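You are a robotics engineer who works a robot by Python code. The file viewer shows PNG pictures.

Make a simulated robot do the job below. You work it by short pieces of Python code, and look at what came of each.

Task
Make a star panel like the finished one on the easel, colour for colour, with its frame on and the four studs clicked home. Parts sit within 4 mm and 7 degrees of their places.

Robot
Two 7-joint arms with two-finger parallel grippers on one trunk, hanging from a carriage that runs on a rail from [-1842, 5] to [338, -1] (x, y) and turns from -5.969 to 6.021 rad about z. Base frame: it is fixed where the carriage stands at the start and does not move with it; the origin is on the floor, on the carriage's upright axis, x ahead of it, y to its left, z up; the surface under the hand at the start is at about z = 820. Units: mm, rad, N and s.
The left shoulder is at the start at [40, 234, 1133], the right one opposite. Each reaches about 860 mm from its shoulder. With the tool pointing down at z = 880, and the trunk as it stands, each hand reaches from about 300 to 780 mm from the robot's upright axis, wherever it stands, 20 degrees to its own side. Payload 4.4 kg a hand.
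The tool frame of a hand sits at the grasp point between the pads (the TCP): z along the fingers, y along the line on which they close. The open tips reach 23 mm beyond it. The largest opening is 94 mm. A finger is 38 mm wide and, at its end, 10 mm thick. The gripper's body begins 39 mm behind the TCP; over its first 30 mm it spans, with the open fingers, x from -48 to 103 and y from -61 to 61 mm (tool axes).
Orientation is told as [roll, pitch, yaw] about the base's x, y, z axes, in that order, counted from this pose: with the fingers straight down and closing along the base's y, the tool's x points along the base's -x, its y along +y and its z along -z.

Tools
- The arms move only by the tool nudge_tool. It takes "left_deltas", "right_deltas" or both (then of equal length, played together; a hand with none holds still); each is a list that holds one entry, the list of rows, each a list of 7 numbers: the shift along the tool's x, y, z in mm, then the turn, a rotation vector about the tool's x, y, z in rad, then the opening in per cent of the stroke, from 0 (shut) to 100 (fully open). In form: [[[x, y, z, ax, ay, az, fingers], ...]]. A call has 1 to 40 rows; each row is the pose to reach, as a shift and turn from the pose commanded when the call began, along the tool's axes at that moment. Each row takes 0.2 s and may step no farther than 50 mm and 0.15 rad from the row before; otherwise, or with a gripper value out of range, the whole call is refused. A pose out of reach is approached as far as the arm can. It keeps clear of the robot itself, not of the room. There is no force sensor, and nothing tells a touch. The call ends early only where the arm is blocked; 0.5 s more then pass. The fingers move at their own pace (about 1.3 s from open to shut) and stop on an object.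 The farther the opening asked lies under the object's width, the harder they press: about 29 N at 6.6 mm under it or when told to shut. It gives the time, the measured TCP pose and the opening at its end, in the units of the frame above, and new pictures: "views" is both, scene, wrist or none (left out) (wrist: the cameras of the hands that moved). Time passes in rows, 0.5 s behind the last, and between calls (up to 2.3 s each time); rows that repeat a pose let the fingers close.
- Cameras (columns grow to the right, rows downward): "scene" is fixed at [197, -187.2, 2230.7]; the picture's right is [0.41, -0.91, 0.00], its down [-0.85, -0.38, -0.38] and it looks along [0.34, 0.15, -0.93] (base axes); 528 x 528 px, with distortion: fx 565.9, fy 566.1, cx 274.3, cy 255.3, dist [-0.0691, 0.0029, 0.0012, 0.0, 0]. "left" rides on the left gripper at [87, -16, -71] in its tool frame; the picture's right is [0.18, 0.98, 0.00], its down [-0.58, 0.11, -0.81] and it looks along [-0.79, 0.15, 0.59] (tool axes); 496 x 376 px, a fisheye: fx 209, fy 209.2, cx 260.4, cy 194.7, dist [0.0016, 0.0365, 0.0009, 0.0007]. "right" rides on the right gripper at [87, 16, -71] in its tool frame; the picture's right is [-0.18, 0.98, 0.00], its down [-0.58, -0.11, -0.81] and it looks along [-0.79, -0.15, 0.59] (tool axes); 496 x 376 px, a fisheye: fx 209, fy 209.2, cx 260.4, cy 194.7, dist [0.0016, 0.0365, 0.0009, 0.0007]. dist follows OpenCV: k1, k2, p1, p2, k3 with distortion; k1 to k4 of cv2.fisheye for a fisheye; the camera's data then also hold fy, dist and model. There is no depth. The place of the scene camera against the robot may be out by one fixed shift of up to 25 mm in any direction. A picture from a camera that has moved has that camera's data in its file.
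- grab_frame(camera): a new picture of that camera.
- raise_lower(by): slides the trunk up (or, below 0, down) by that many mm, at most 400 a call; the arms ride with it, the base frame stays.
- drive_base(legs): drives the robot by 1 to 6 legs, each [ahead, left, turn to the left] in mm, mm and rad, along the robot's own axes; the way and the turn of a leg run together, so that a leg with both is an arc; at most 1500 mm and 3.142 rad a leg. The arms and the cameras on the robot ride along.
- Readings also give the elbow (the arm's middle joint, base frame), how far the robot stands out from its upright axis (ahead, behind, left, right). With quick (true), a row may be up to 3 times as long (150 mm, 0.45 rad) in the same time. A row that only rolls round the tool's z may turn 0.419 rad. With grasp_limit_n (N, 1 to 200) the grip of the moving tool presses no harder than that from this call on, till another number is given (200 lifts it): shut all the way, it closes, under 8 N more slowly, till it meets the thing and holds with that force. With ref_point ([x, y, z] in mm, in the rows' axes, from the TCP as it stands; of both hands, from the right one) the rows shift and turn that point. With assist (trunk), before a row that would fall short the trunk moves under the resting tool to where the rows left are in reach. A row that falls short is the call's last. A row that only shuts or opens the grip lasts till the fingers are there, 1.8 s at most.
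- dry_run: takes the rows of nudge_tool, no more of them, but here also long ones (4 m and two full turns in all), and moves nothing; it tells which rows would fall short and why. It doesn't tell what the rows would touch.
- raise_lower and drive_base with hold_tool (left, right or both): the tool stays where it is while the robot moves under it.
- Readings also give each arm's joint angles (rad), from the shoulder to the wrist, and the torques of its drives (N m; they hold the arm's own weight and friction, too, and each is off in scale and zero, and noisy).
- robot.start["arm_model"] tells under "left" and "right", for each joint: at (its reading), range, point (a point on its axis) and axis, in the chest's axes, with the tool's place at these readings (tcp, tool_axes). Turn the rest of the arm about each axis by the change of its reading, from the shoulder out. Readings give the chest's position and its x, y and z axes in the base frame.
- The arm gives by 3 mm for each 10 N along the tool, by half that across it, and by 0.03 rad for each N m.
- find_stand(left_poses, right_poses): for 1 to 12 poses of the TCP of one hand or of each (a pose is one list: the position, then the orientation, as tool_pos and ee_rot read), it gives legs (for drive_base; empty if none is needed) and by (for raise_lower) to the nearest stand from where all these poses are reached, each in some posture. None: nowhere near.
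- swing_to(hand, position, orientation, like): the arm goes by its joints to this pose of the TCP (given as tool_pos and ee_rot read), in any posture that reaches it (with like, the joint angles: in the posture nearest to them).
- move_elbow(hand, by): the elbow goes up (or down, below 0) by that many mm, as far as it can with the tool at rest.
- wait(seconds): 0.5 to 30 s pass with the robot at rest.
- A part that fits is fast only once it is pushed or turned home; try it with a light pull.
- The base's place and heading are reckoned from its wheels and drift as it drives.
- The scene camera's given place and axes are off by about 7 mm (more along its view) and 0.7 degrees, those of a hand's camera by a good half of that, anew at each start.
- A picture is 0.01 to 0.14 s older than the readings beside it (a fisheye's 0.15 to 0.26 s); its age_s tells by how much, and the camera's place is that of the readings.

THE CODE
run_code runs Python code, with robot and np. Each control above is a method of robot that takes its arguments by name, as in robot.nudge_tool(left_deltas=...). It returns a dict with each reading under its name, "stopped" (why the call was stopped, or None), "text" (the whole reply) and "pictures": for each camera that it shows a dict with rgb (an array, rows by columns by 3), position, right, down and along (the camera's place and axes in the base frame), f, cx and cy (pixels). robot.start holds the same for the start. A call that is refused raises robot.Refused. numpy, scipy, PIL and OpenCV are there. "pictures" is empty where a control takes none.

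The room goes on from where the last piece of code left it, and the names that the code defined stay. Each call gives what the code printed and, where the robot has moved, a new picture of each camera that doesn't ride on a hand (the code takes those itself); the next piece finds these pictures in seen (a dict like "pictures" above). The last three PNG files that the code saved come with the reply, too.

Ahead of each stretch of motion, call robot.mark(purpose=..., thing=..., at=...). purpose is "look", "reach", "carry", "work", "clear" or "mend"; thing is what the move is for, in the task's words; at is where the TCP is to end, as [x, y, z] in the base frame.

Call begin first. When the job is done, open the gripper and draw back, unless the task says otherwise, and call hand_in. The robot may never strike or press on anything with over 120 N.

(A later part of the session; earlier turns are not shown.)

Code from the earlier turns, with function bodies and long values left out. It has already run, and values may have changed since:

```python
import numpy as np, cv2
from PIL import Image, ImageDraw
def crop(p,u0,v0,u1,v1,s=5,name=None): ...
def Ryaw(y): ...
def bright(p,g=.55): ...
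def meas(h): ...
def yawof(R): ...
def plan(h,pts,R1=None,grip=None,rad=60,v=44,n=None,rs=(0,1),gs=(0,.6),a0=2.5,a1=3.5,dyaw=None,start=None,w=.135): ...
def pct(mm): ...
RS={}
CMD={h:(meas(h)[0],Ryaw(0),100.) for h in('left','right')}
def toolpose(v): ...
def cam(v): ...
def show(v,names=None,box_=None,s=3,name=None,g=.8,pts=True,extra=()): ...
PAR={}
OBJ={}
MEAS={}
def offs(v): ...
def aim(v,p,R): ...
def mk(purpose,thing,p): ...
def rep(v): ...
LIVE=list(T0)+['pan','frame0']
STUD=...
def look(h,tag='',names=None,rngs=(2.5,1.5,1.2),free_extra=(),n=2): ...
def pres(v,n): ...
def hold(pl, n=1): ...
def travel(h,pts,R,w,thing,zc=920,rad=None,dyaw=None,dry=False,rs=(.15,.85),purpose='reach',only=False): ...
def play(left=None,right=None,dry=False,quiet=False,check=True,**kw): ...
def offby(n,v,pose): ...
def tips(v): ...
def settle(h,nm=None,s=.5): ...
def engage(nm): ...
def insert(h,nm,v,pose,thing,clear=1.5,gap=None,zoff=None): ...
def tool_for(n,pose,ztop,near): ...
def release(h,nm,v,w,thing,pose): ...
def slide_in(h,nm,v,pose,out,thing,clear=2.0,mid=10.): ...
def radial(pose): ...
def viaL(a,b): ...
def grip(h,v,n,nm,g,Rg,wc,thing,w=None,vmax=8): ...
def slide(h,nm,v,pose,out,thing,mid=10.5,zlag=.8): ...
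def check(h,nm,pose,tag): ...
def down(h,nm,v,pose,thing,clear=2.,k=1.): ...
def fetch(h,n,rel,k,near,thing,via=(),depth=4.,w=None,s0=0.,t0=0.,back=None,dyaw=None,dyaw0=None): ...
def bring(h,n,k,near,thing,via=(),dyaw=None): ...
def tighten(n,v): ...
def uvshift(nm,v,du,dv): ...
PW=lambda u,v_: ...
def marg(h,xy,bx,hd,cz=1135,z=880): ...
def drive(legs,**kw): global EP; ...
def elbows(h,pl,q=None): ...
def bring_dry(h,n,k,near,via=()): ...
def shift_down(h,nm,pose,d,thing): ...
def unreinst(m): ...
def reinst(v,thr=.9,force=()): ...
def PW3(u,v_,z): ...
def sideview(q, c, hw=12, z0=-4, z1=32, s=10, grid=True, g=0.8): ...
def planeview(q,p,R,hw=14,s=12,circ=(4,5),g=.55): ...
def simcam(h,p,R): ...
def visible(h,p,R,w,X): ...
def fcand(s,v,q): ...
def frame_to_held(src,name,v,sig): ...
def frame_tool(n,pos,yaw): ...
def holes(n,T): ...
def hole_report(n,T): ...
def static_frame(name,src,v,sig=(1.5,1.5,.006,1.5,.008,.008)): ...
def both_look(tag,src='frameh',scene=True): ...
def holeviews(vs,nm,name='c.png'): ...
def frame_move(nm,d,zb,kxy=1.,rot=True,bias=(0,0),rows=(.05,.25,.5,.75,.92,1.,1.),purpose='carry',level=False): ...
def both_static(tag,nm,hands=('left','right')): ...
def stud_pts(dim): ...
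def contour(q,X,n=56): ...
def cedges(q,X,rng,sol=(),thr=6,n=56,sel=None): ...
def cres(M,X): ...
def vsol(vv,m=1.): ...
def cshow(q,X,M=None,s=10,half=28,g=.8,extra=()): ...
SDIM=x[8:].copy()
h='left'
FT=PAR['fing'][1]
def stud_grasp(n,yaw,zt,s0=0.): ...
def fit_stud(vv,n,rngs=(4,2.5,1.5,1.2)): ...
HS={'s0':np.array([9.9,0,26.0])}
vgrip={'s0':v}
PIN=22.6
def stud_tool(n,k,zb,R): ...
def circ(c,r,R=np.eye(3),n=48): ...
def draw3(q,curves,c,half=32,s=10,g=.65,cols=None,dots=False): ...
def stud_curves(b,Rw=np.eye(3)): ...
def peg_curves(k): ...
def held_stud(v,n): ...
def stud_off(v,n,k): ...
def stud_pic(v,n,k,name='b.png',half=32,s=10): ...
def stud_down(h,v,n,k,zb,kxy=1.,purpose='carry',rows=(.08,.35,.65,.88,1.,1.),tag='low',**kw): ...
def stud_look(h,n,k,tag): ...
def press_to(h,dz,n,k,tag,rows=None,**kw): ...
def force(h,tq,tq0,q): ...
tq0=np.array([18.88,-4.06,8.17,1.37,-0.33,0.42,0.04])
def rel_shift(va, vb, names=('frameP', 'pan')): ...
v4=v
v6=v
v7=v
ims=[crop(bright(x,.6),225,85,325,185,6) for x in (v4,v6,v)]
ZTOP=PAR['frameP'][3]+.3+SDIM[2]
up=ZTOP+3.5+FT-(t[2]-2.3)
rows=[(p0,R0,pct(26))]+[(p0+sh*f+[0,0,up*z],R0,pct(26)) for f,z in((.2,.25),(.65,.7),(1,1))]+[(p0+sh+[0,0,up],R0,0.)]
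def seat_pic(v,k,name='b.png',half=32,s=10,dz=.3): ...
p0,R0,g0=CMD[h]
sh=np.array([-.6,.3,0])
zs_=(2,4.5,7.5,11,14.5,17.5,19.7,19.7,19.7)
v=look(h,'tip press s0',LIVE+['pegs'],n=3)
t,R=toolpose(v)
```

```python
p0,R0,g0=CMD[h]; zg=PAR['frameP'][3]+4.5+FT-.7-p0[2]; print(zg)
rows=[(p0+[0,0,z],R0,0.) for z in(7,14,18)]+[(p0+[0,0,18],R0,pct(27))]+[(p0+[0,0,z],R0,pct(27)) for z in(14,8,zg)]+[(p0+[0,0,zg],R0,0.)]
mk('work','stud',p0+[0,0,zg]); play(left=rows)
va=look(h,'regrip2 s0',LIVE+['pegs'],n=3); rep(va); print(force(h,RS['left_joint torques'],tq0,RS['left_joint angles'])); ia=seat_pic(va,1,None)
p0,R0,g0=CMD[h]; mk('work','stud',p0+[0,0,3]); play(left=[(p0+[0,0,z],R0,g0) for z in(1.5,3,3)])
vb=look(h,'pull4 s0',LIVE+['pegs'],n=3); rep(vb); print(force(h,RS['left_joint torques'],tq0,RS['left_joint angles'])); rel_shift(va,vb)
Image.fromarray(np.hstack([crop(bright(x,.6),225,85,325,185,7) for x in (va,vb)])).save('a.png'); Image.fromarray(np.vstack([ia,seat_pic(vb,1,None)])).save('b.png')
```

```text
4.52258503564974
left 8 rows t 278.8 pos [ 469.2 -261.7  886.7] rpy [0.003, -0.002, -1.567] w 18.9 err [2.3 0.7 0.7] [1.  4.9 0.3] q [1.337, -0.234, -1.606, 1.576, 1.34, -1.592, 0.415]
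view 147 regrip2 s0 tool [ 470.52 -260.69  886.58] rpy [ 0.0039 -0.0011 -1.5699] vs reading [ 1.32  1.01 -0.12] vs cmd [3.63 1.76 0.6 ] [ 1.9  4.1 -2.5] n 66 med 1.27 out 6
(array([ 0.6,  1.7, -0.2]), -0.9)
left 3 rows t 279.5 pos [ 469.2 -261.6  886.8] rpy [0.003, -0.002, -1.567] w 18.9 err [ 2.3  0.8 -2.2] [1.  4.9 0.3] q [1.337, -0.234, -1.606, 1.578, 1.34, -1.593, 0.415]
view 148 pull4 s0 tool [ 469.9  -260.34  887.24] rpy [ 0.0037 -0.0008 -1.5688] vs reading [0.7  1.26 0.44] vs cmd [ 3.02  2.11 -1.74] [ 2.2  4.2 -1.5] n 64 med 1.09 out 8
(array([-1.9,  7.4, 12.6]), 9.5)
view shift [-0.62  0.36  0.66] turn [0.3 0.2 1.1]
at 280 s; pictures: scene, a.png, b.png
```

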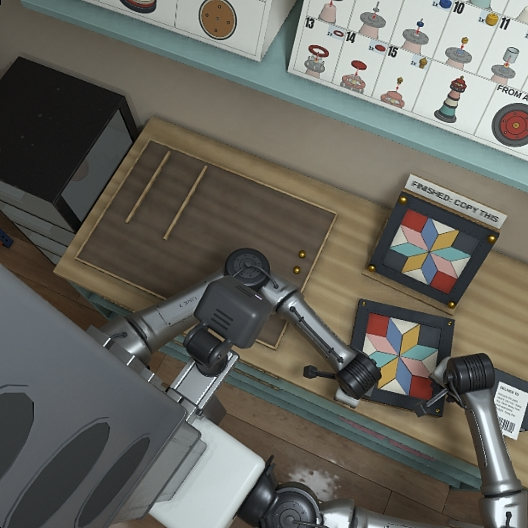

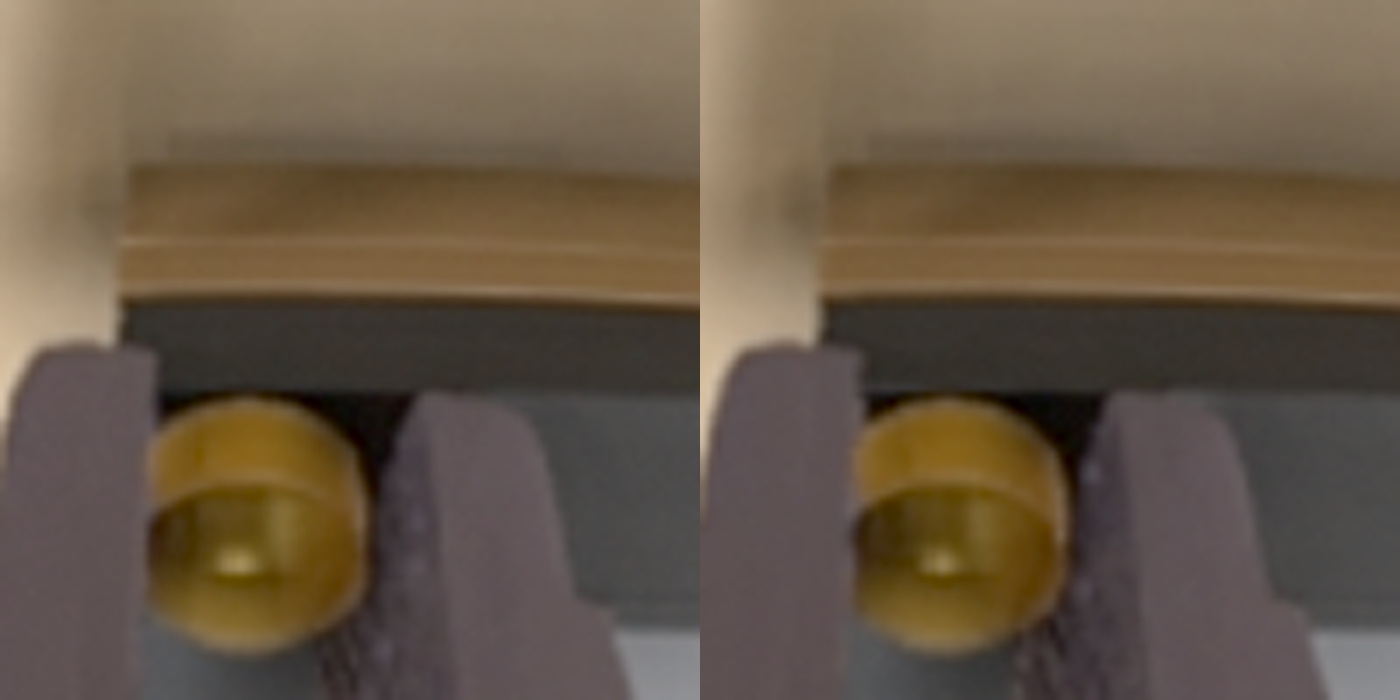

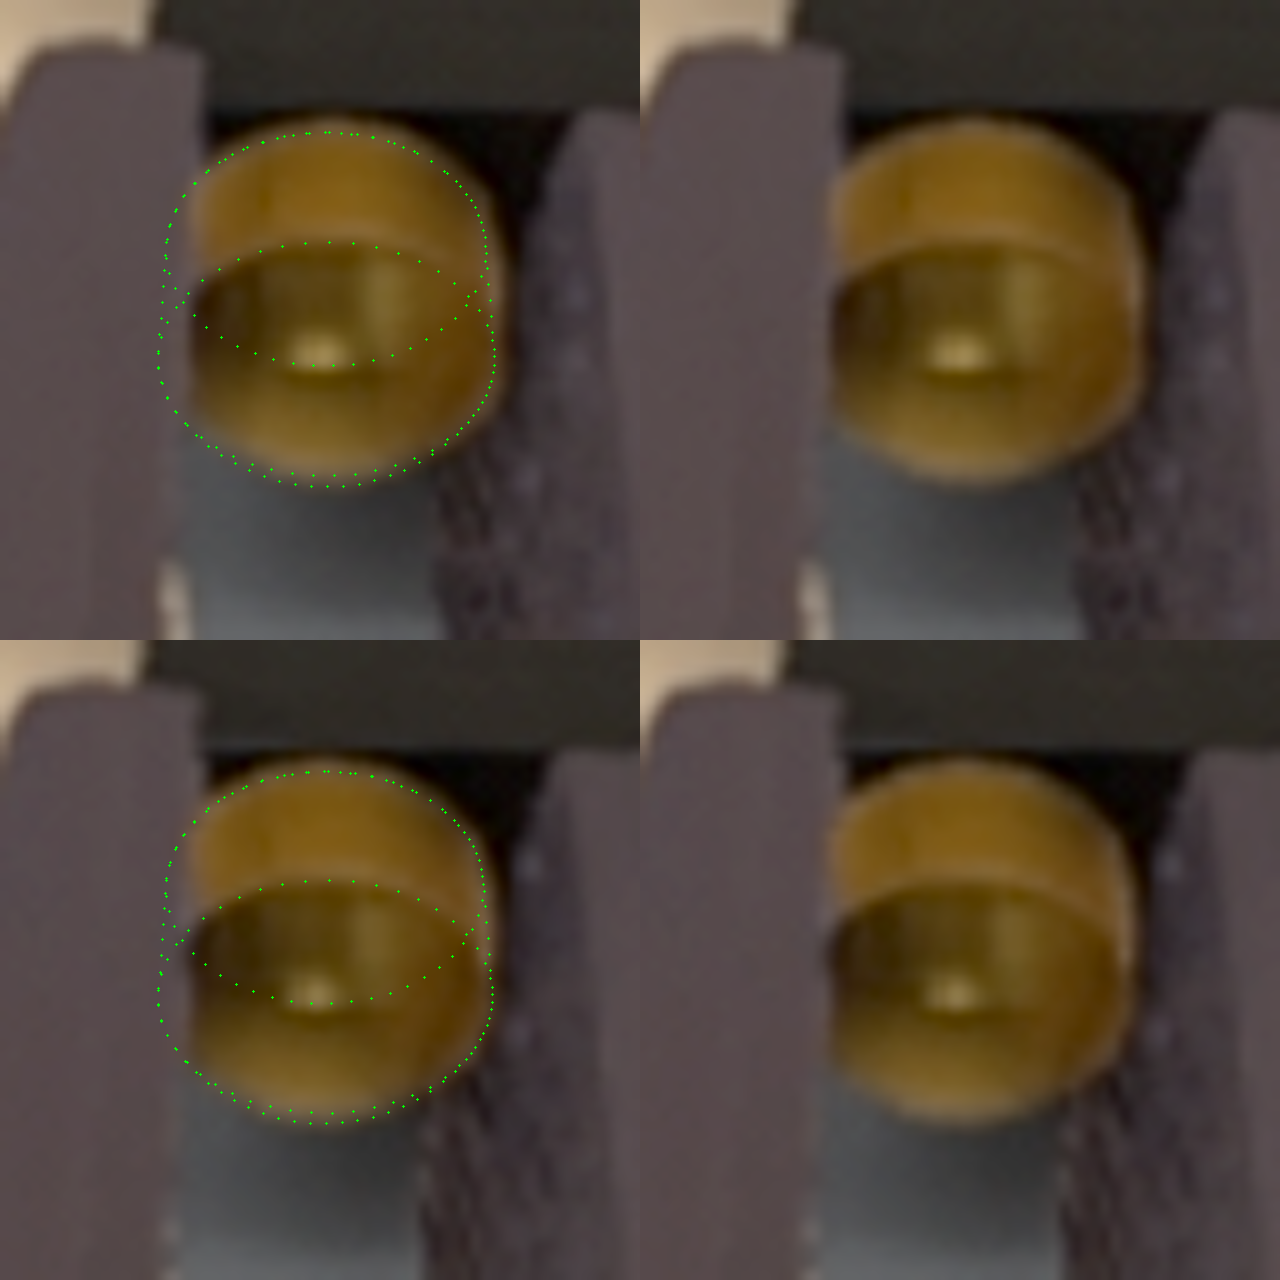

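```python
open('lib30.py','w').write('''
def stud_reach(h,n,yaw,k_from=None,zc=918,via=(),off=(2.5,2.,.5),w=33,other=None):
    if k_from is not None:
        p0,R0,_=CMD[h]; mk('clear','stud',p0); play(**{h:[(p0,R0,pct(28))]},quiet=True)
    g,Rg=stud_grasp(n,yaw,SDIM[2]+7); g=g-np.array(off)
    pl=travel(h,list(via)+[np.r_[g[:2],zc],g],Rg,w,'stud',zc=zc,only=True,rs=(.12,.88)); r=play(**{h:pl},dry=True); assert 'every row' in r['text']
    mk('reach','stud',g); play(**{h:pl})
    return stud_hover(h,n)
def stud_hover(h,n):
    v=look(h,'hover '+n,LIVE+['tray'],n=3); rep(v)
    S,M=fit_stud(v,n); show(v,['tray','F'+h],None,2,'a.png',pts=False); Image.fromarray(cshow(cam(v),stud_pts(SDIM)+S,M,s=8,half=40)).save('b.png'); v['stud']=S; return v
def stud_grip(h,v,n,yaw,zt=3.6):
    gS=v['stud']+[0,0,zt+FT]; g,Rg=aim(v,gS,Ryaw(yaw)); p0=CMD[h][0]
    pl=hold(plan(h,[np.r_[g[:2],p0[2]-4],g],Rg,rad=3,v=8,rs=(0,.5),a0=1.3,a1=2.5))+[(g,Rg,0.)]
    mk('reach','stud',g); play(**{h:pl}); STUD[n]=v['stud']
    v=look(h,'grip '+n,LIVE+['tray'],n=3); rep(v)
    S,M=fit_stud(v,n,(2.5,1.5,1.2)); Image.fromarray(cshow(cam(v),stud_pts(SDIM)+S,M,s=8,half=40)).save('b.png')
    t,R=toolpose(v); HS[n]=R.T@(S-t); print('in tool',HS[n].round(2)); HS[n][1]=0; vgrip[n]=v; return v
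def stud_carry(h,v,n,k,yaw,zc=918,via=(),over=5.):
    R=Ryaw(yaw); pT=stud_tool(n,k,PIN+over,R); pT,RT=aim(v,pT,R); p0=CMD[h][0]
    pl=hold(plan(h,[np.r_[p0[:2],zc]]+list(via)+[np.r_[pT[:2],zc],pT],RT,rad=[40]+[100]*len(via)+[20],v=42,rs=(.12,.85),a0=2.5,a1=4.5),2)
    r=play(**{h:pl},dry=True); assert 'every row' in r['text']
    mk('carry','stud',pT); play(**{h:pl})
    v=stud_look(h,n,k,'over peg'); show(v,['frameP','pan','pegs'],None,2,'a.png',pts=False); return v
'''); exec(open('lib30.py').read())
v=stud_reach('left','s1',-np.pi/2,k_from=1)
```

```text
13 rows: every row is in reach
left 13 rows t 283.1 pos [559.5   0.7 874.9] rpy [-0.004, 0.002, -1.569] w 33.2 err [2.7 1.2 1.9] [2.  4.  1.8] q [1.321, 0.525, -1.592, 2.14, 1.316, -1.566, 0.22]
view 149 hover s1 tool [560.39   2.13 874.26] rpy [-0.0051  0.002  -1.5691] vs reading [ 0.89  1.43 -0.64] vs cmd [3.62 2.62 1.21] [2.  5.2 1.7] n 16 med 0.64 out 2
s1 at [559.24   0.87] moved [-0.03 -0.64] n 33 med 0.12
at 283 s; pictures: scene, a.png, b.png
```

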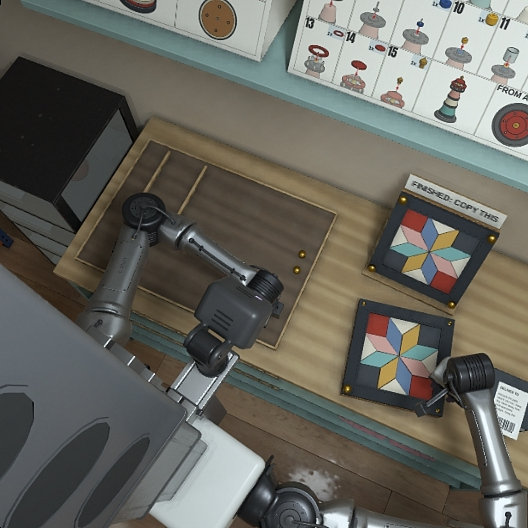

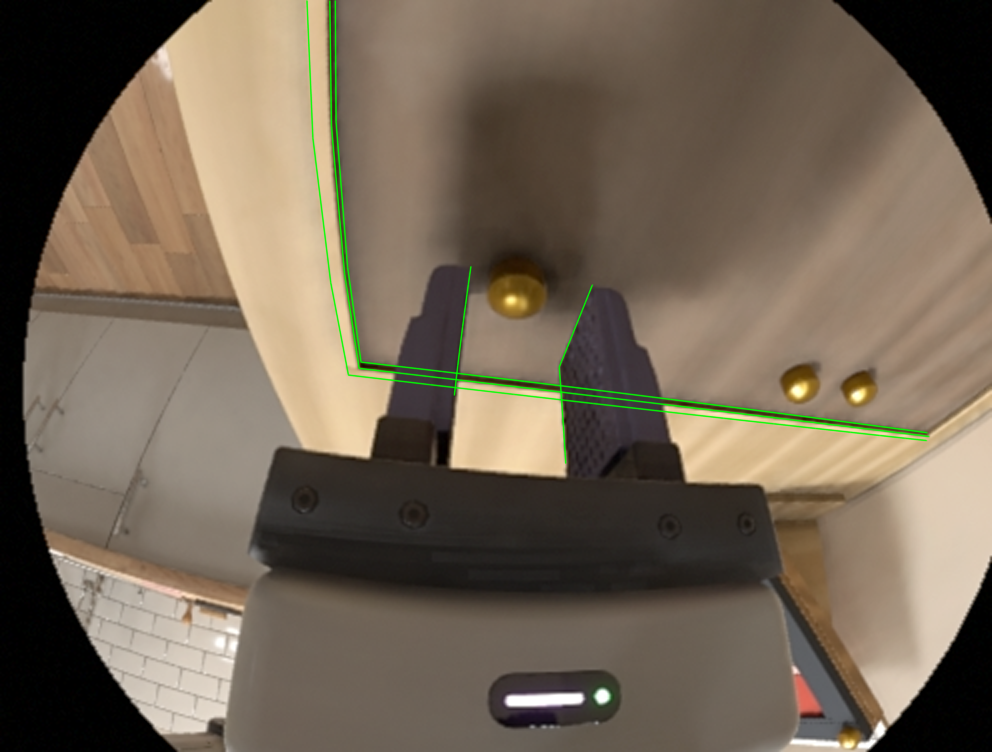

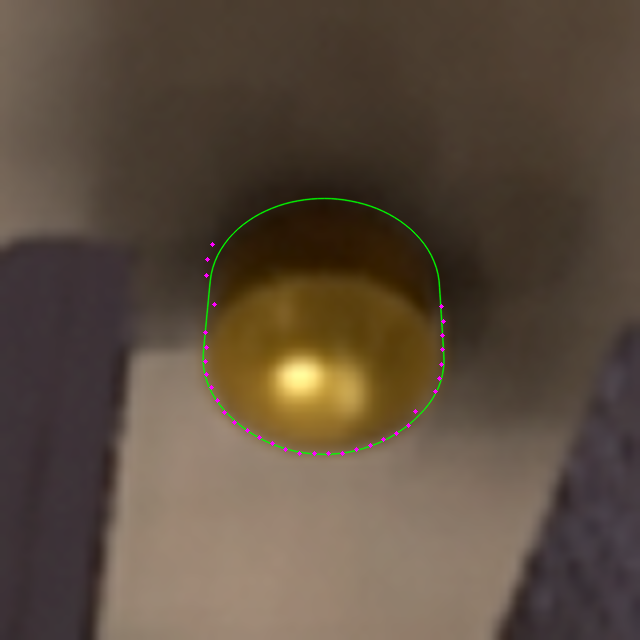

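```python
v=stud_grip('left',v,'s1',-np.pi/2); assert 18.3<RS['left_gripper_width']<20
Image.open('b.png').save('c.png')
v=stud_carry('left',v,'s1',0,-np.pi/2)
```

```text
left 8 rows t 285.4 pos [558.    0.6 855.1] rpy [-0.004, 0.002, -1.569] w 19.0 err [2.4 2.4 1.4] [4.  9.2 3.5] q [1.3, 0.517, -1.627, 2.122, 1.274, -1.536, 0.222]
view 150 grip s1 tool [559.06   0.96 855.71] rpy [-0.0048  0.0028 -1.5697] vs reading [1.06 0.36 0.61] vs cmd [3.44 2.71 2.02] [4.7 9.9 2.8] n 16 med 0.63 out 0
s1 at [558.84   1.82] moved [-0.4   0.95] n 15 med 0.12
in tool [ 0.79 -0.09 27.35]
14 rows: every row is in reach
left 14 rows t 288.3 pos [ 685.7 -220.9  897.4] rpy [0.0, 0.002, -1.579] w 19.0 err [ 1.9  0.8 -0.9] [ 6.8  9.9 -5.4] q [1.405, -0.101, -1.536, 1.117, 1.398, -1.546, -0.188]
view 151 over peg s1 tool [ 688.19 -219.31  899.05] rpy [ 0.0006  0.0022 -1.5803] vs reading [2.49 1.59 1.65] vs cmd [4.4  2.43 0.78] [ 7.   9.3 -6.7] n 58 med 0.85 out 11
s1 minus peg: world [ 0.98 -0.22] tool xy [-0.21  0.99] bottom over rim 26.37 over frame 12.47
torques [24.0, -1.99, 7.44, 1.14, 0.02, -0.03, -0.02]
at 288 s; pictures: scene, c.png, b.png, a.png
```

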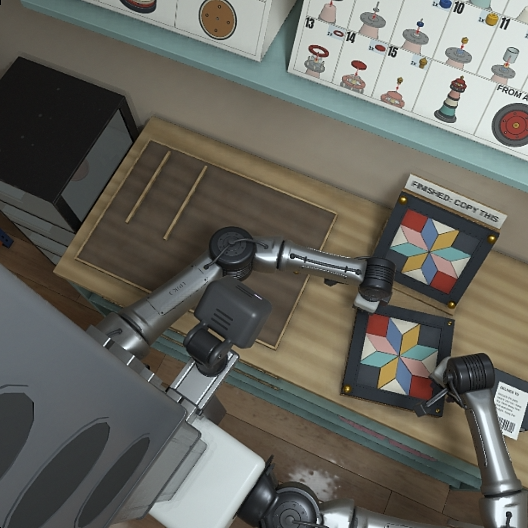

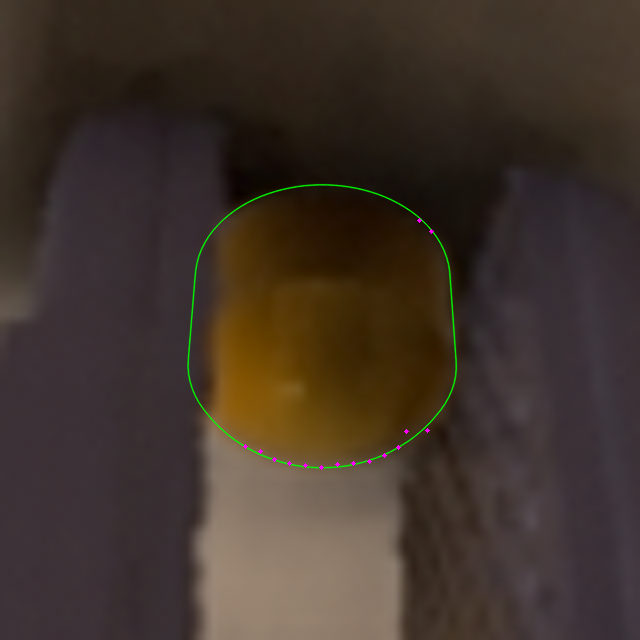

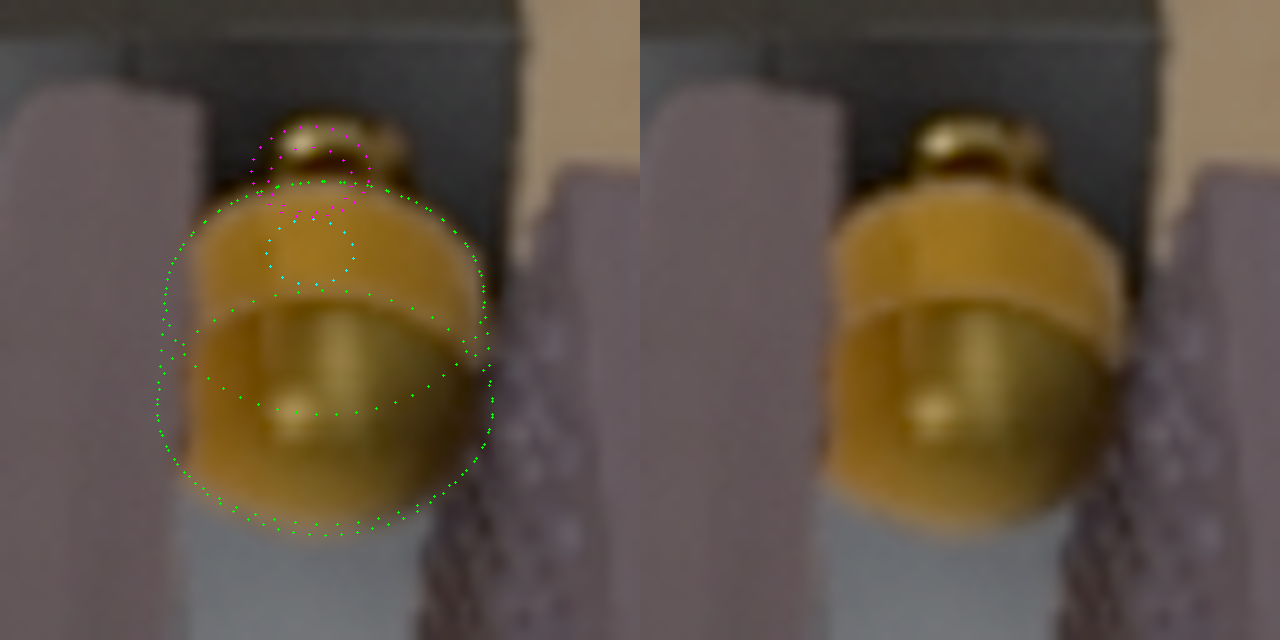

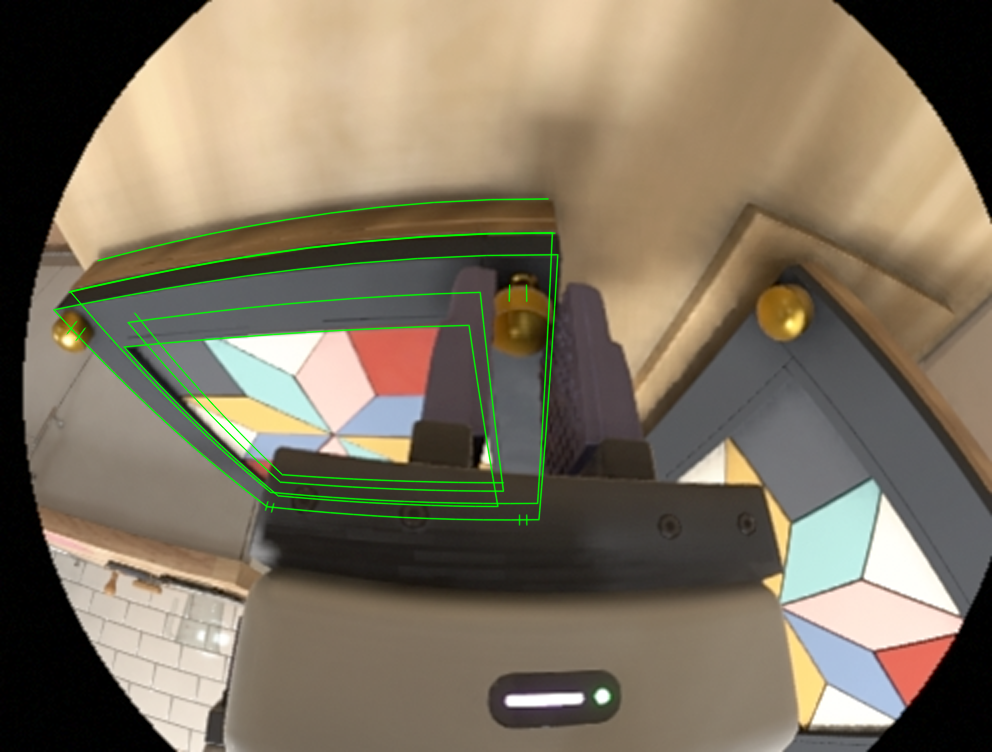

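```python
v=look(h,'over peg b s1',LIVE+['pegs'],n=3,rngs=(4,3,2,1.5,1.2)); rep(v); stud_off(v,'s1',0); stud_pic(v,'s1',0)
for n in v['names']:
    if (v['id'],n) in MEAS: pres(v,n)
show(v,None,(20,90,300,280),4,'a.png',pts=True,g=.6);
```

```text
view 152 over peg b s1 tool [ 688.18 -219.31  899.01] rpy [ 0.0004  0.002  -1.58  ] vs reading [2.48 1.59 1.61] vs cmd [4.39 2.43 0.74] [ 6.8  9.4 -6.4] n 58 med 0.75 out 11
s1 minus peg: world [ 0.97 -0.22] tool xy [-0.21  0.97] bottom over rim 26.33 over frame 12.43
(152, 'pan') [ 0 12] [ 0.35 -0.23]
(152, 'yel2pF') [2 3] [-0.49 -0.23]
(152, 'pink2pF') [0 1 2 3] [ 0.6  -0.21  0.06 -0.01]
(152, 'blue1pF') [0 1] [0.1  0.12]
(152, 'teal2pF') [0 1 2 3] [-0.4  -0.61  0.01 -0.3 ]
(152, 'tr2pF') [0 2] [0.63 0.06]
(152, 'red1pF') [1 2] [-0.09 -0.12]
(152, 'grey1pF') [2 3] [-0.57 -0.03]
(152, 'frameP') [0 8 4 1 5] [-0.34  0.51 -0.06 -0.07 -0.15]
(152, 'pegs') [2] [0.16]
(152, 'Fleft') [2 3 4] [-0.13  0.    0.04]
at 288 s; pictures: b.png, a.png
```

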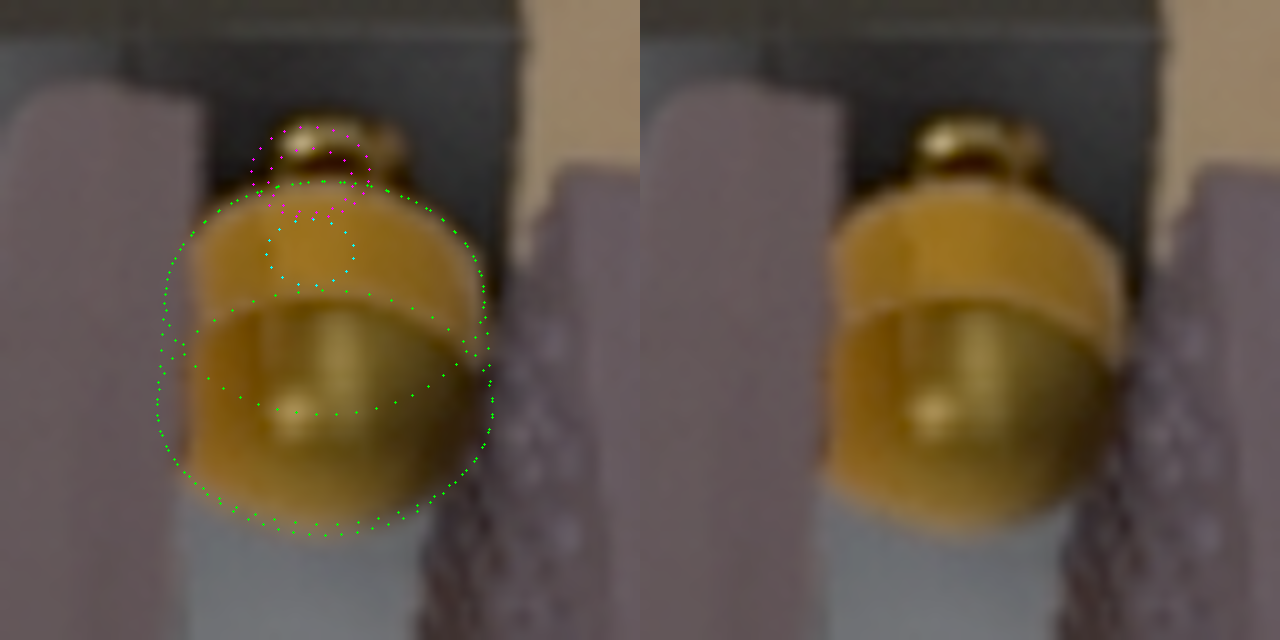

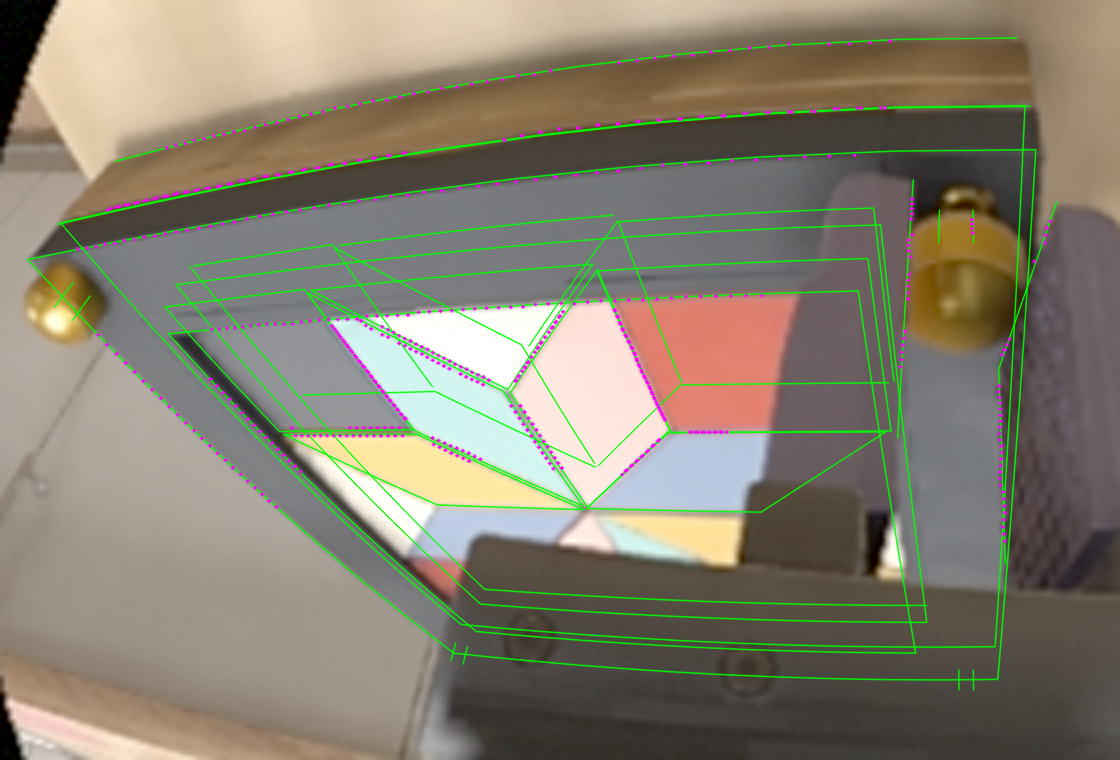

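```python
MEAS.pop((v['id'],'pegs'),None); MEAS.pop((151,'pegs'),None)
def set_on(h,v,n,k,mvxy,zb=14.7):
    b,Rw=held_stud(v,n); d=b-OBJ['pegs'].pos(k); p0,R0,g=CMD[h]; mv=np.r_[mvxy,zb-d[2]]; tq=np.array(RS[h+'_joint torques']); o=offs(v)[0]; e0=meas(h)[0]-p0
    mk('carry','stud',p0+mv); play(**{h:[(p0+mv*[1,1,f],R0,g) for f in(.06,.3,.58,.82,.96,1.,1.)]})
    v2=look(h,'set '+n,LIVE,n=3); rep(v2); stud_off(v2,n,k); stud_pic(v2,n,k); v2['tq']=tq
    print('gave way: seen',(offs(v2)[0]-o).round(1),'read',(meas(h)[0]-CMD[h][0]-e0).round(1),'force',force(h,RS[h+'_joint torques'],tq,RS[h+'_joint angles'])); return v2
v=set_on('left',v,'s1',0,[.5,-.2])
```

```text
left 7 rows t 289.8 pos [ 688.  -219.8  888.2] rpy [0.0, 0.002, -1.579] w 18.9 err [3.7 2.1 1.6] [ 6.8  9.9 -5.4] q [1.389, -0.101, -1.541, 1.11, 1.386, -1.534, -0.194]
view 153 set s1 tool [ 688.5  -219.01  888.73] rpy [-0.0002  0.002  -1.5787] vs reading [0.5  0.79 0.53] vs cmd [4.2  2.93 2.08] [ 6.8 10.1 -5.1] n 48 med 0.87 out 9
s1 minus peg: world [1.26 0.08] tool xy [0.09 1.26] bottom over rim 16.04 over frame 2.14
gave way: seen [-0.2  0.5  1.3] read [1.8 1.3 2.4] force (array([-0.9,  1.1, -4.3]), -4.8)
at 290 s; pictures: scene, b.png
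```

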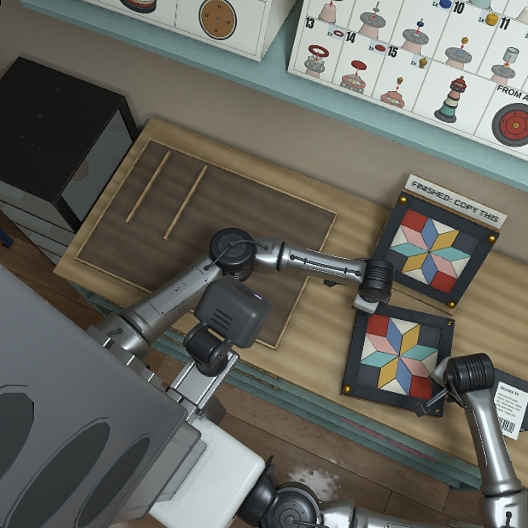

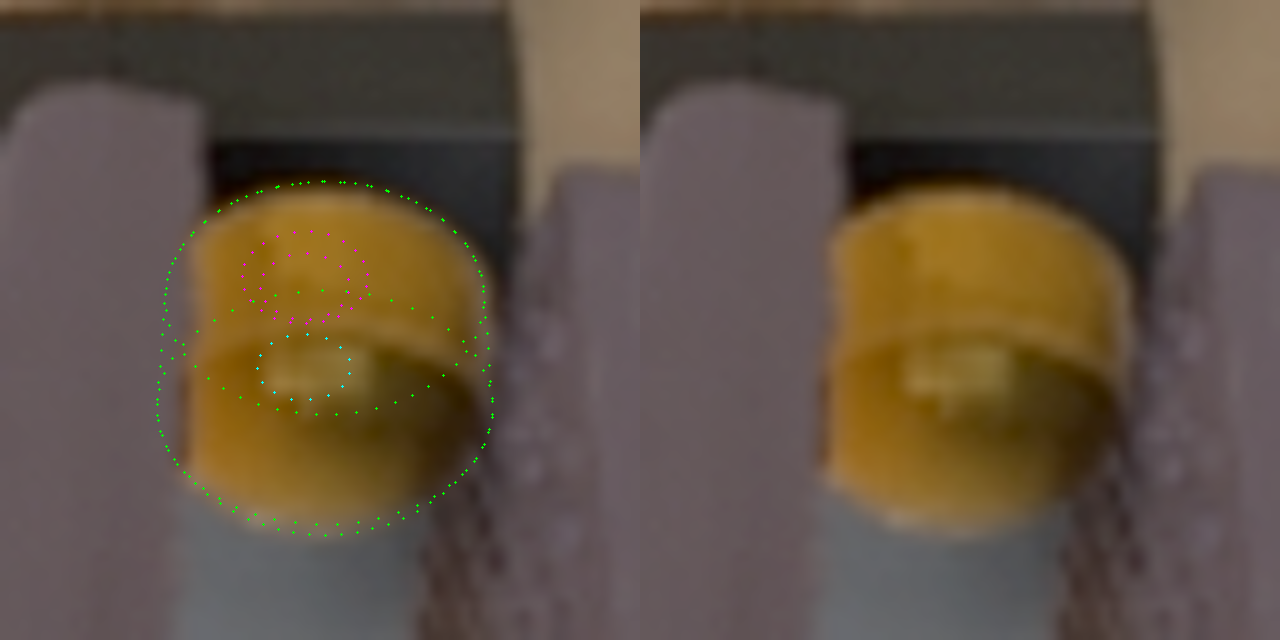

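```python
vt=v; p0,R0,g0=CMD[h]
mk('mend','stud',p0+[0,1,.8]); play(left=[(p0+[0,1.,.8],R0,g0),(p0+[0,1.,.8],R0,pct(27))])
v=look(h,'released s1',LIVE,n=3); rep(v); seat_pic(v,0); print(force(h,RS[h+'_joint torques'],vt['tq'],RS[h+'_joint angles']))
```

```text
left 2 rows t 290.7 pos [ 686.7 -218.9  885.3] rpy [0.0, 0.0, -1.579] w 26.9 err [ 2.4  2.  -2.1] [ 4.8  9.9 -5.4] q [1.386, -0.098, -1.543, 1.114, 1.384, -1.531, -0.192]
view 154 released s1 tool [ 687.83 -218.13  886.62] rpy [-0.0012  0.0019 -1.5783] vs reading [1.13 0.77 1.32] vs cmd [ 3.53  2.81 -0.83] [ 6.7 11.1 -4.7] n 38 med 1.06 out 6
(array([-0.9, -0.2, -1. ]), -1.2)
at 291 s; pictures: scene, b.png
```

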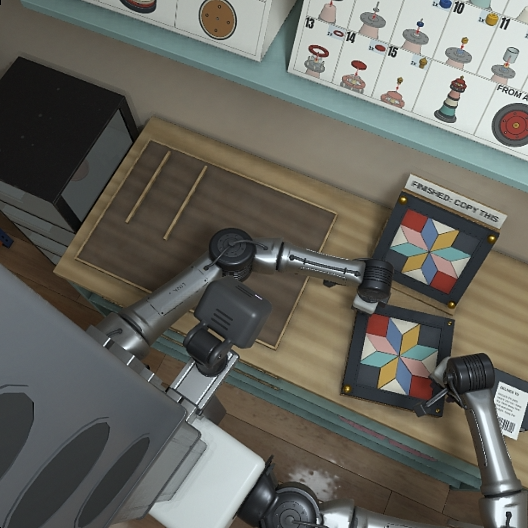

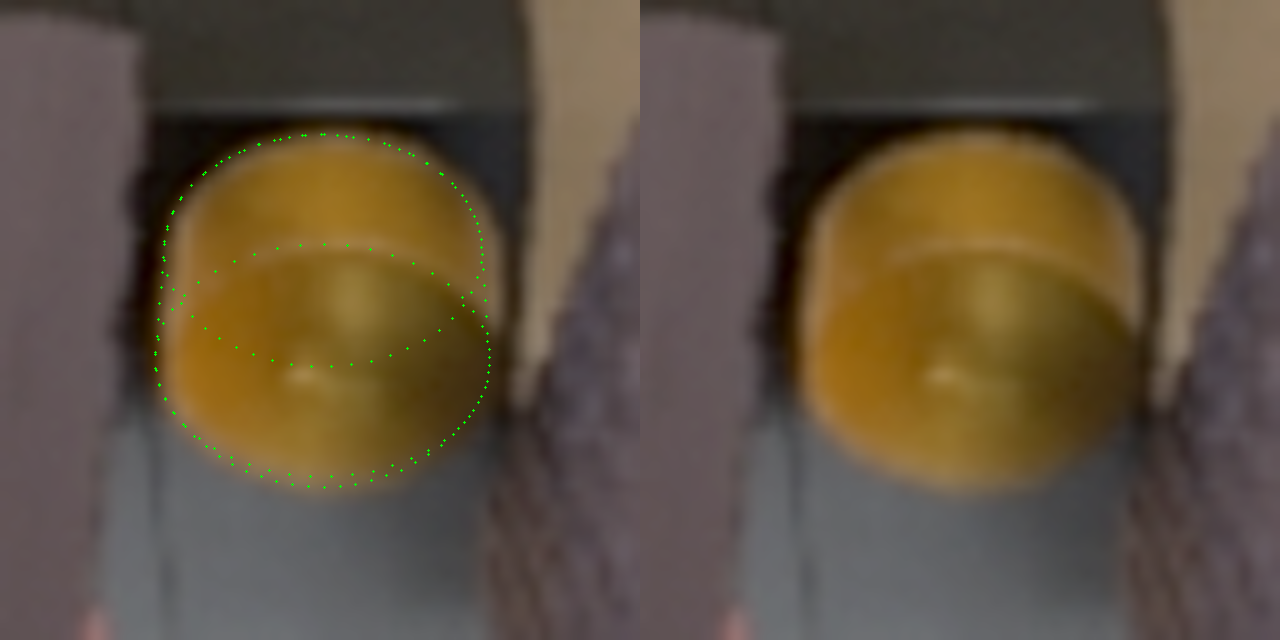

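```python
open('lib31.py','w').write('''
def tip_press(h,v,k,n,over=15.5,opened=True,sh=(0,0)):
    # from the fingers beside the stud: rise, shut, press on the dome
    p0,R0,g0=CMD[h]; t,R=toolpose(v); tip=t[2]-FT; ZT=PAR['frameP'][3]+.3+SDIM[2]; up=ZT+3.2-tip; s=np.r_[sh,0]; o=pct(27)
    tq=np.array(RS[h+'_joint torques']); dn=3.2+over; top_=p0+s+[0,0,up]
    rows=([] if opened else [(p0,R0,o)])+[(p0+s*f+[0,0,up*f],R0,o) for f in(.3,.75,1)]+[(top_,R0,0.)]+[(top_-[0,0,dn*f],R0,0.) for f in(.12,.28,.47,.67,.86,1,1,1)]
    mk('work','stud',top_-[0,0,dn]); play(**{h:rows})
    v2=look(h,'tip press '+n,LIVE,n=3); rep(v2); t2,R2_=toolpose(v2); v2['tq']=tq; v2['dn']=dn; v2['up']=up
    print('tip minus dome',(t2+R2_[:,2]*FT-np.r_[OBJ['pegs'].pos(k)[:2],ZT]).round(2),'gave',(offs(v2)[0]-offs(v)[0]).round(1),'force',force(h,RS[h+'_joint torques'],tq,RS[h+'_joint angles'])); seat_pic(v2,k,'c.png'); return v2
def pull_check(h,v,k,n,zt=4.5):
    p0,R0,g0=CMD[h]; dn=v['dn']; zu=dn-.7; zg=dn-3.2-(SDIM[2]+.3-zt); o=pct(27)
    rows=[(p0+[0,0,zu*f],R0,0.) for f in(.38,.78,1)]+[(p0+[0,0,zu],R0,o)]+[(p0+[0,0,zu+(zg-zu)*f],R0,o) for f in(.3,.75,1)]+[(p0+[0,0,zg],R0,0.)]
    mk('work','stud',p0+[0,0,zg]); play(**{h:rows})
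    va=look(h,'regrip '+n,LIVE,n=3); rep(va); tqa=np.array(RS[h+'_joint torques']); za=meas(h)[0][2]; assert 18.3<RS[h+'_gripper_width']<20
    p0,R0,g0=CMD[h]; mk('work','stud',p0+[0,0,3]); play(**{h:[(p0+[0,0,z],R0,g0) for z in(1.5,3,3)]})
    vb=look(h,'pull '+n,LIVE,n=3); rep(vb); print('pull',force(h,RS[h+'_joint torques'],tqa,RS[h+'_joint angles']),'hand rose by (read)',meas(h)[0][2]-za); rel_shift(va,vb)
    Image.fromarray(np.vstack([seat_pic(va,k,None,s=8),seat_pic(vb,k,None,s=8)])).save('b.png'); return vb
'''); exec(open('lib31.py').read())
v=tip_press('left',v,0,'s1',sh=(0,0))
```

```text
left 12 rows t 294.1 pos [ 689.  -219.6  898.1] rpy [-0.004, 0.0, -1.58] w 0.0 err [ 4.7  1.3 15.1] [ 4.8 13.9 -6.4] q [1.396, -0.099, -1.524, 1.115, 1.391, -1.553, -0.195]
view 155 tip press s1 tool [ 689.57 -217.85  898.25] rpy [-0.0038  0.0014 -1.5809] vs reading [0.57 1.75 0.15] vs cmd [ 5.27  3.09 15.21] [ 6.2 13.7 -7.3] n 54 med 1.01 out 8
tip minus dome [2.25 0.43 0.53] gave [ 1.7  0.3 16. ] force (array([ 10.2, -10. , -31.8]), -26.8)
at 294 s; pictures: scene, c.png
```

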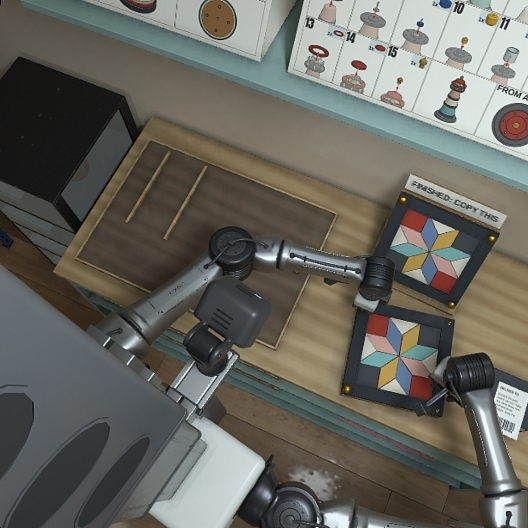

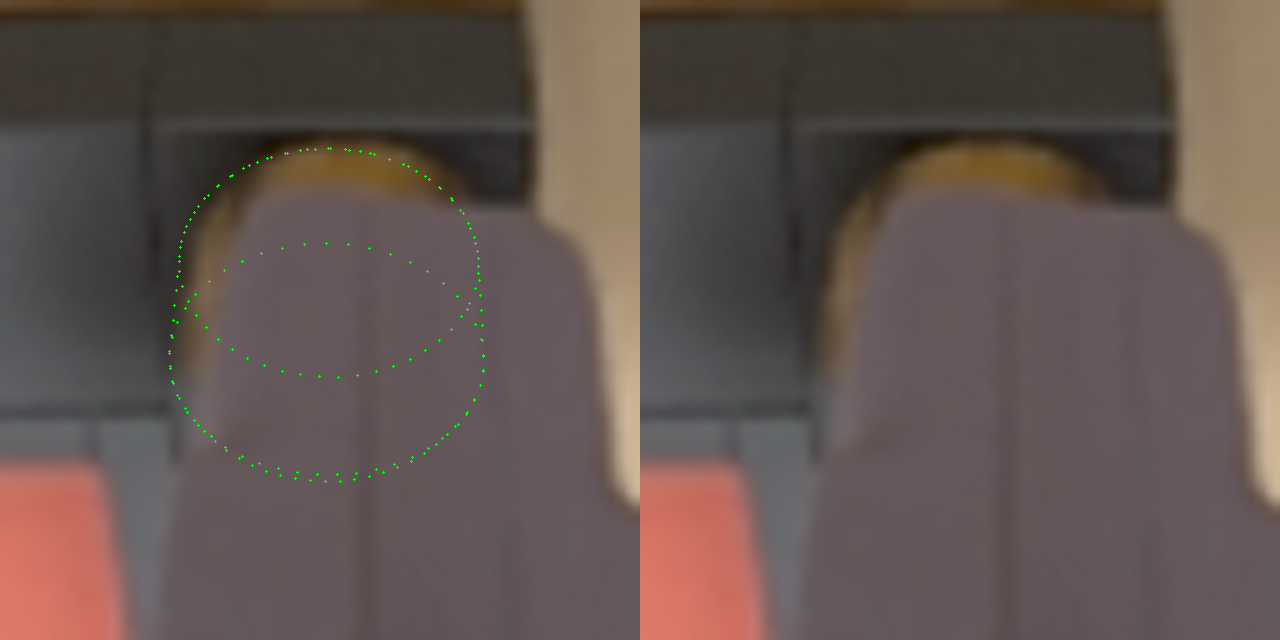

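```python
v=pull_check('left',v,0,'s1')
```

```text
left 8 rows t 296.9 pos [ 688.4 -218.9  888.2] rpy [0.002, -0.005, -1.569] w 18.6 err [4.1 2.  0.7] [-0.3  7.9  4.6] q [1.398, -0.094, -1.55, 1.121, 1.398, -1.525, -0.182]
view 156 regrip s1 tool [ 688.56 -217.68  888.27] rpy [ 0.0012 -0.0049 -1.57  ] vs reading [0.16 1.22 0.07] vs cmd [4.26 3.26 0.76] [-0.2  8.8  3.6] n 48 med 0.94 out 8
left 3 rows t 298.0 pos [ 688.2 -218.8  888.3] rpy [0.002, -0.005, -1.569] w 18.6 err [ 3.9  2.1 -2.2] [-0.3  7.9  4.6] q [1.398, -0.094, -1.548, 1.121, 1.398, -1.525, -0.182]
view 157 pull s1 tool [ 688.42 -216.87  888.57] rpy [ 0.0025 -0.0047 -1.5704] vs reading [0.22 1.93 0.27] vs cmd [ 4.12  4.07 -1.94] [-0.   7.4  3.2] n 48 med 0.69 out 11
pull (array([ 1. , -1.5,  7.3]), 8.0) hand rose by (read) 0.09999999999990905
view shift [-0.14  0.81  0.3 ] turn [ 0.2 -1.3 -0.4]
at 298 s; pictures: scene, b.png
```

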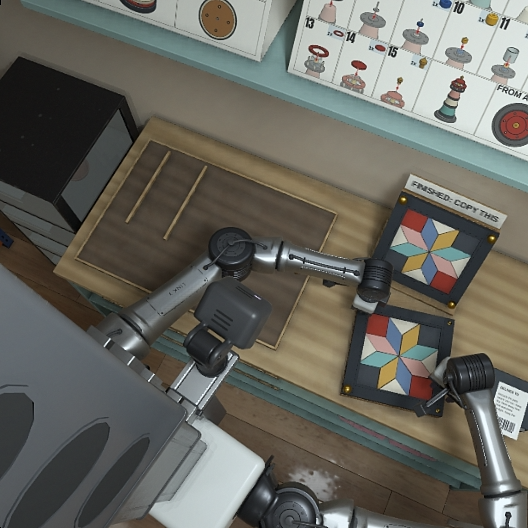

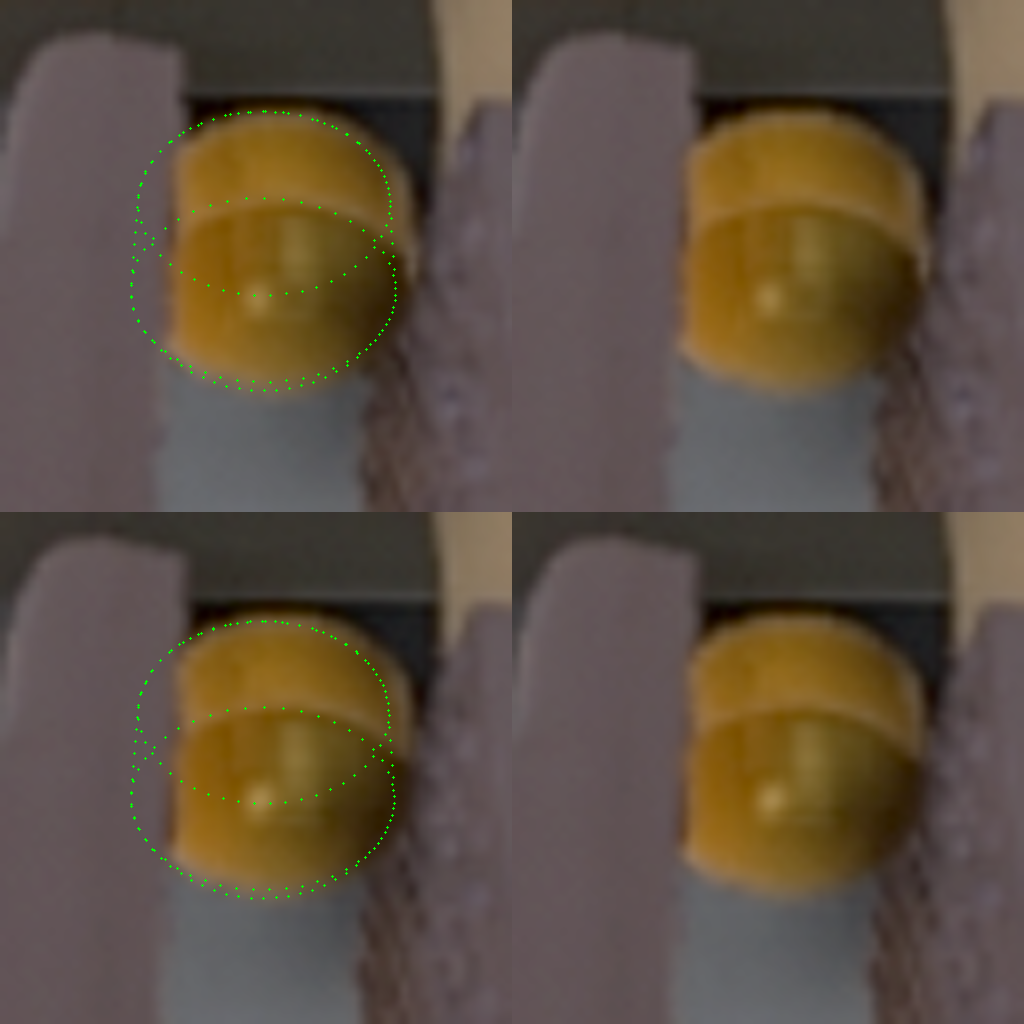

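```python
p0,R0,_=CMD['left']; mk('clear','stud',p0); play(left=[(p0,R0,pct(30))],quiet=True)
plL=hold(plan('left',[np.r_[p0[:2],945],[610,330,1000]],R0,grip=pct(60),rad=50,v=46,gs=(.3,1),a0=2,a1=4))
g,Rg=stud_grasp('s2',-np.pi/2,SDIM[2]+7); g=g-np.array([2.5,2.5,-.7])
plR=hold(plan('right',[[670,-130,950],np.r_[g[:2],915],g],Rg,grip=pct(33),rad=[120,30],v=42,rs=(.08,.85),a0=3.5,a1=4.5)); plR=[CMD['right']]*2+plR
eL=elbows('left',plL); eR=elbows('right',plR)
for i in range(0,max(len(plL),len(plR)),2):
    a=plL[min(i,len(plL)-1)];b=plR[min(i,len(plR)-1)]; A=eL[min(i,len(plL)-1)][2]; B=eR[min(i,len(plR)-1)][2]
    print(i,a[0].round(),b[0].round(),round(np.degrees(yawof(b[1]))),np.linalg.norm(a[0]-b[0]).round(),A[3].round(),B[3].round())
r=play(left=plL,right=plR,dry=True); assert 'every row' in r['text']
mk('reach','stud',g); play(left=plL,right=plR)
h='right'; v=stud_hover(h,'s2')
```

```text
0 [ 684. -221.  904.] [ 540. -455.  985.] -20 287.0 [ 598.   95. 1080.] [ 249. -605. 1151.]
2 [ 677. -166.  950.] [ 543. -449.  984.] -20 315.0 [ 617.  157. 1101.] [ 255. -604. 1151.]
4 [665. -77. 959.] [ 561. -403.  979.] -27 343.0 [ 623.  248. 1102.] [ 294. -592. 1154.]
6 [653.  13. 968.] [ 591. -328.  971.] -38 346.0 [ 606.  337. 1106.] [ 362. -560. 1155.]
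8 [641. 102. 977.] [ 621. -252.  963.] -52 355.0 [ 568.  421. 1112.] [ 425. -512. 1154.]
10 [629. 191. 986.] [ 651. -177.  954.] -66 370.0 [ 508.  496. 1120.] [ 478. -452. 1149.]
12 [617. 276. 995.] [ 680. -102.  939.] -79 387.0 [ 436.  549. 1129.] [ 516. -382. 1139.]
14 [611. 323. 999.] [705. -37. 915.] -88 382.0 [ 395.  570. 1134.] [ 537. -314. 1122.]
16 [ 610.  330. 1000.] [709. -27. 880.] -90 389.0 [ 390.  572. 1135.] [ 538. -299. 1102.]
18 [ 610.  330. 1000.] [709. -27. 874.] -90 391.0 [ 389.  572. 1135.] [ 538. -298. 1099.]
20 rows: every row is in reach
left 20 rows t 303.1 pos [ 612.9  331.  1002. ] rpy [0.003, -0.001, -1.571] w 59.8 err [2.9 1.  2. ] [3.7 6.9 2.6] q [1.449, 1.431, -1.339, 2.185, 1.618, -1.669, -0.646]
right 20 rows t 303.1 pos [711.7 -23.8 874.1] rpy [-0.002, 0.004, -1.568] w 32.8 err [ 3.   2.7 -0.1] [4.  2.  2.8] q [1.482, 0.066, -1.728, 1.332, -1.614, 1.389, -0.469]
view 158 hover s2 tool [711.4  -22.98 873.34] rpy [-0.0027  0.004  -1.5669] vs reading [-0.3   0.82 -0.76] vs cmd [ 2.7   3.55 -0.9 ] [4.  2.7 3.9] n 16 med 0.18 out 0
s2 at [710.43 -23.03] moved [-0.78  1.  ] n 54 med 0.29
at 303 s; pictures: scene, a.png, b.png
```

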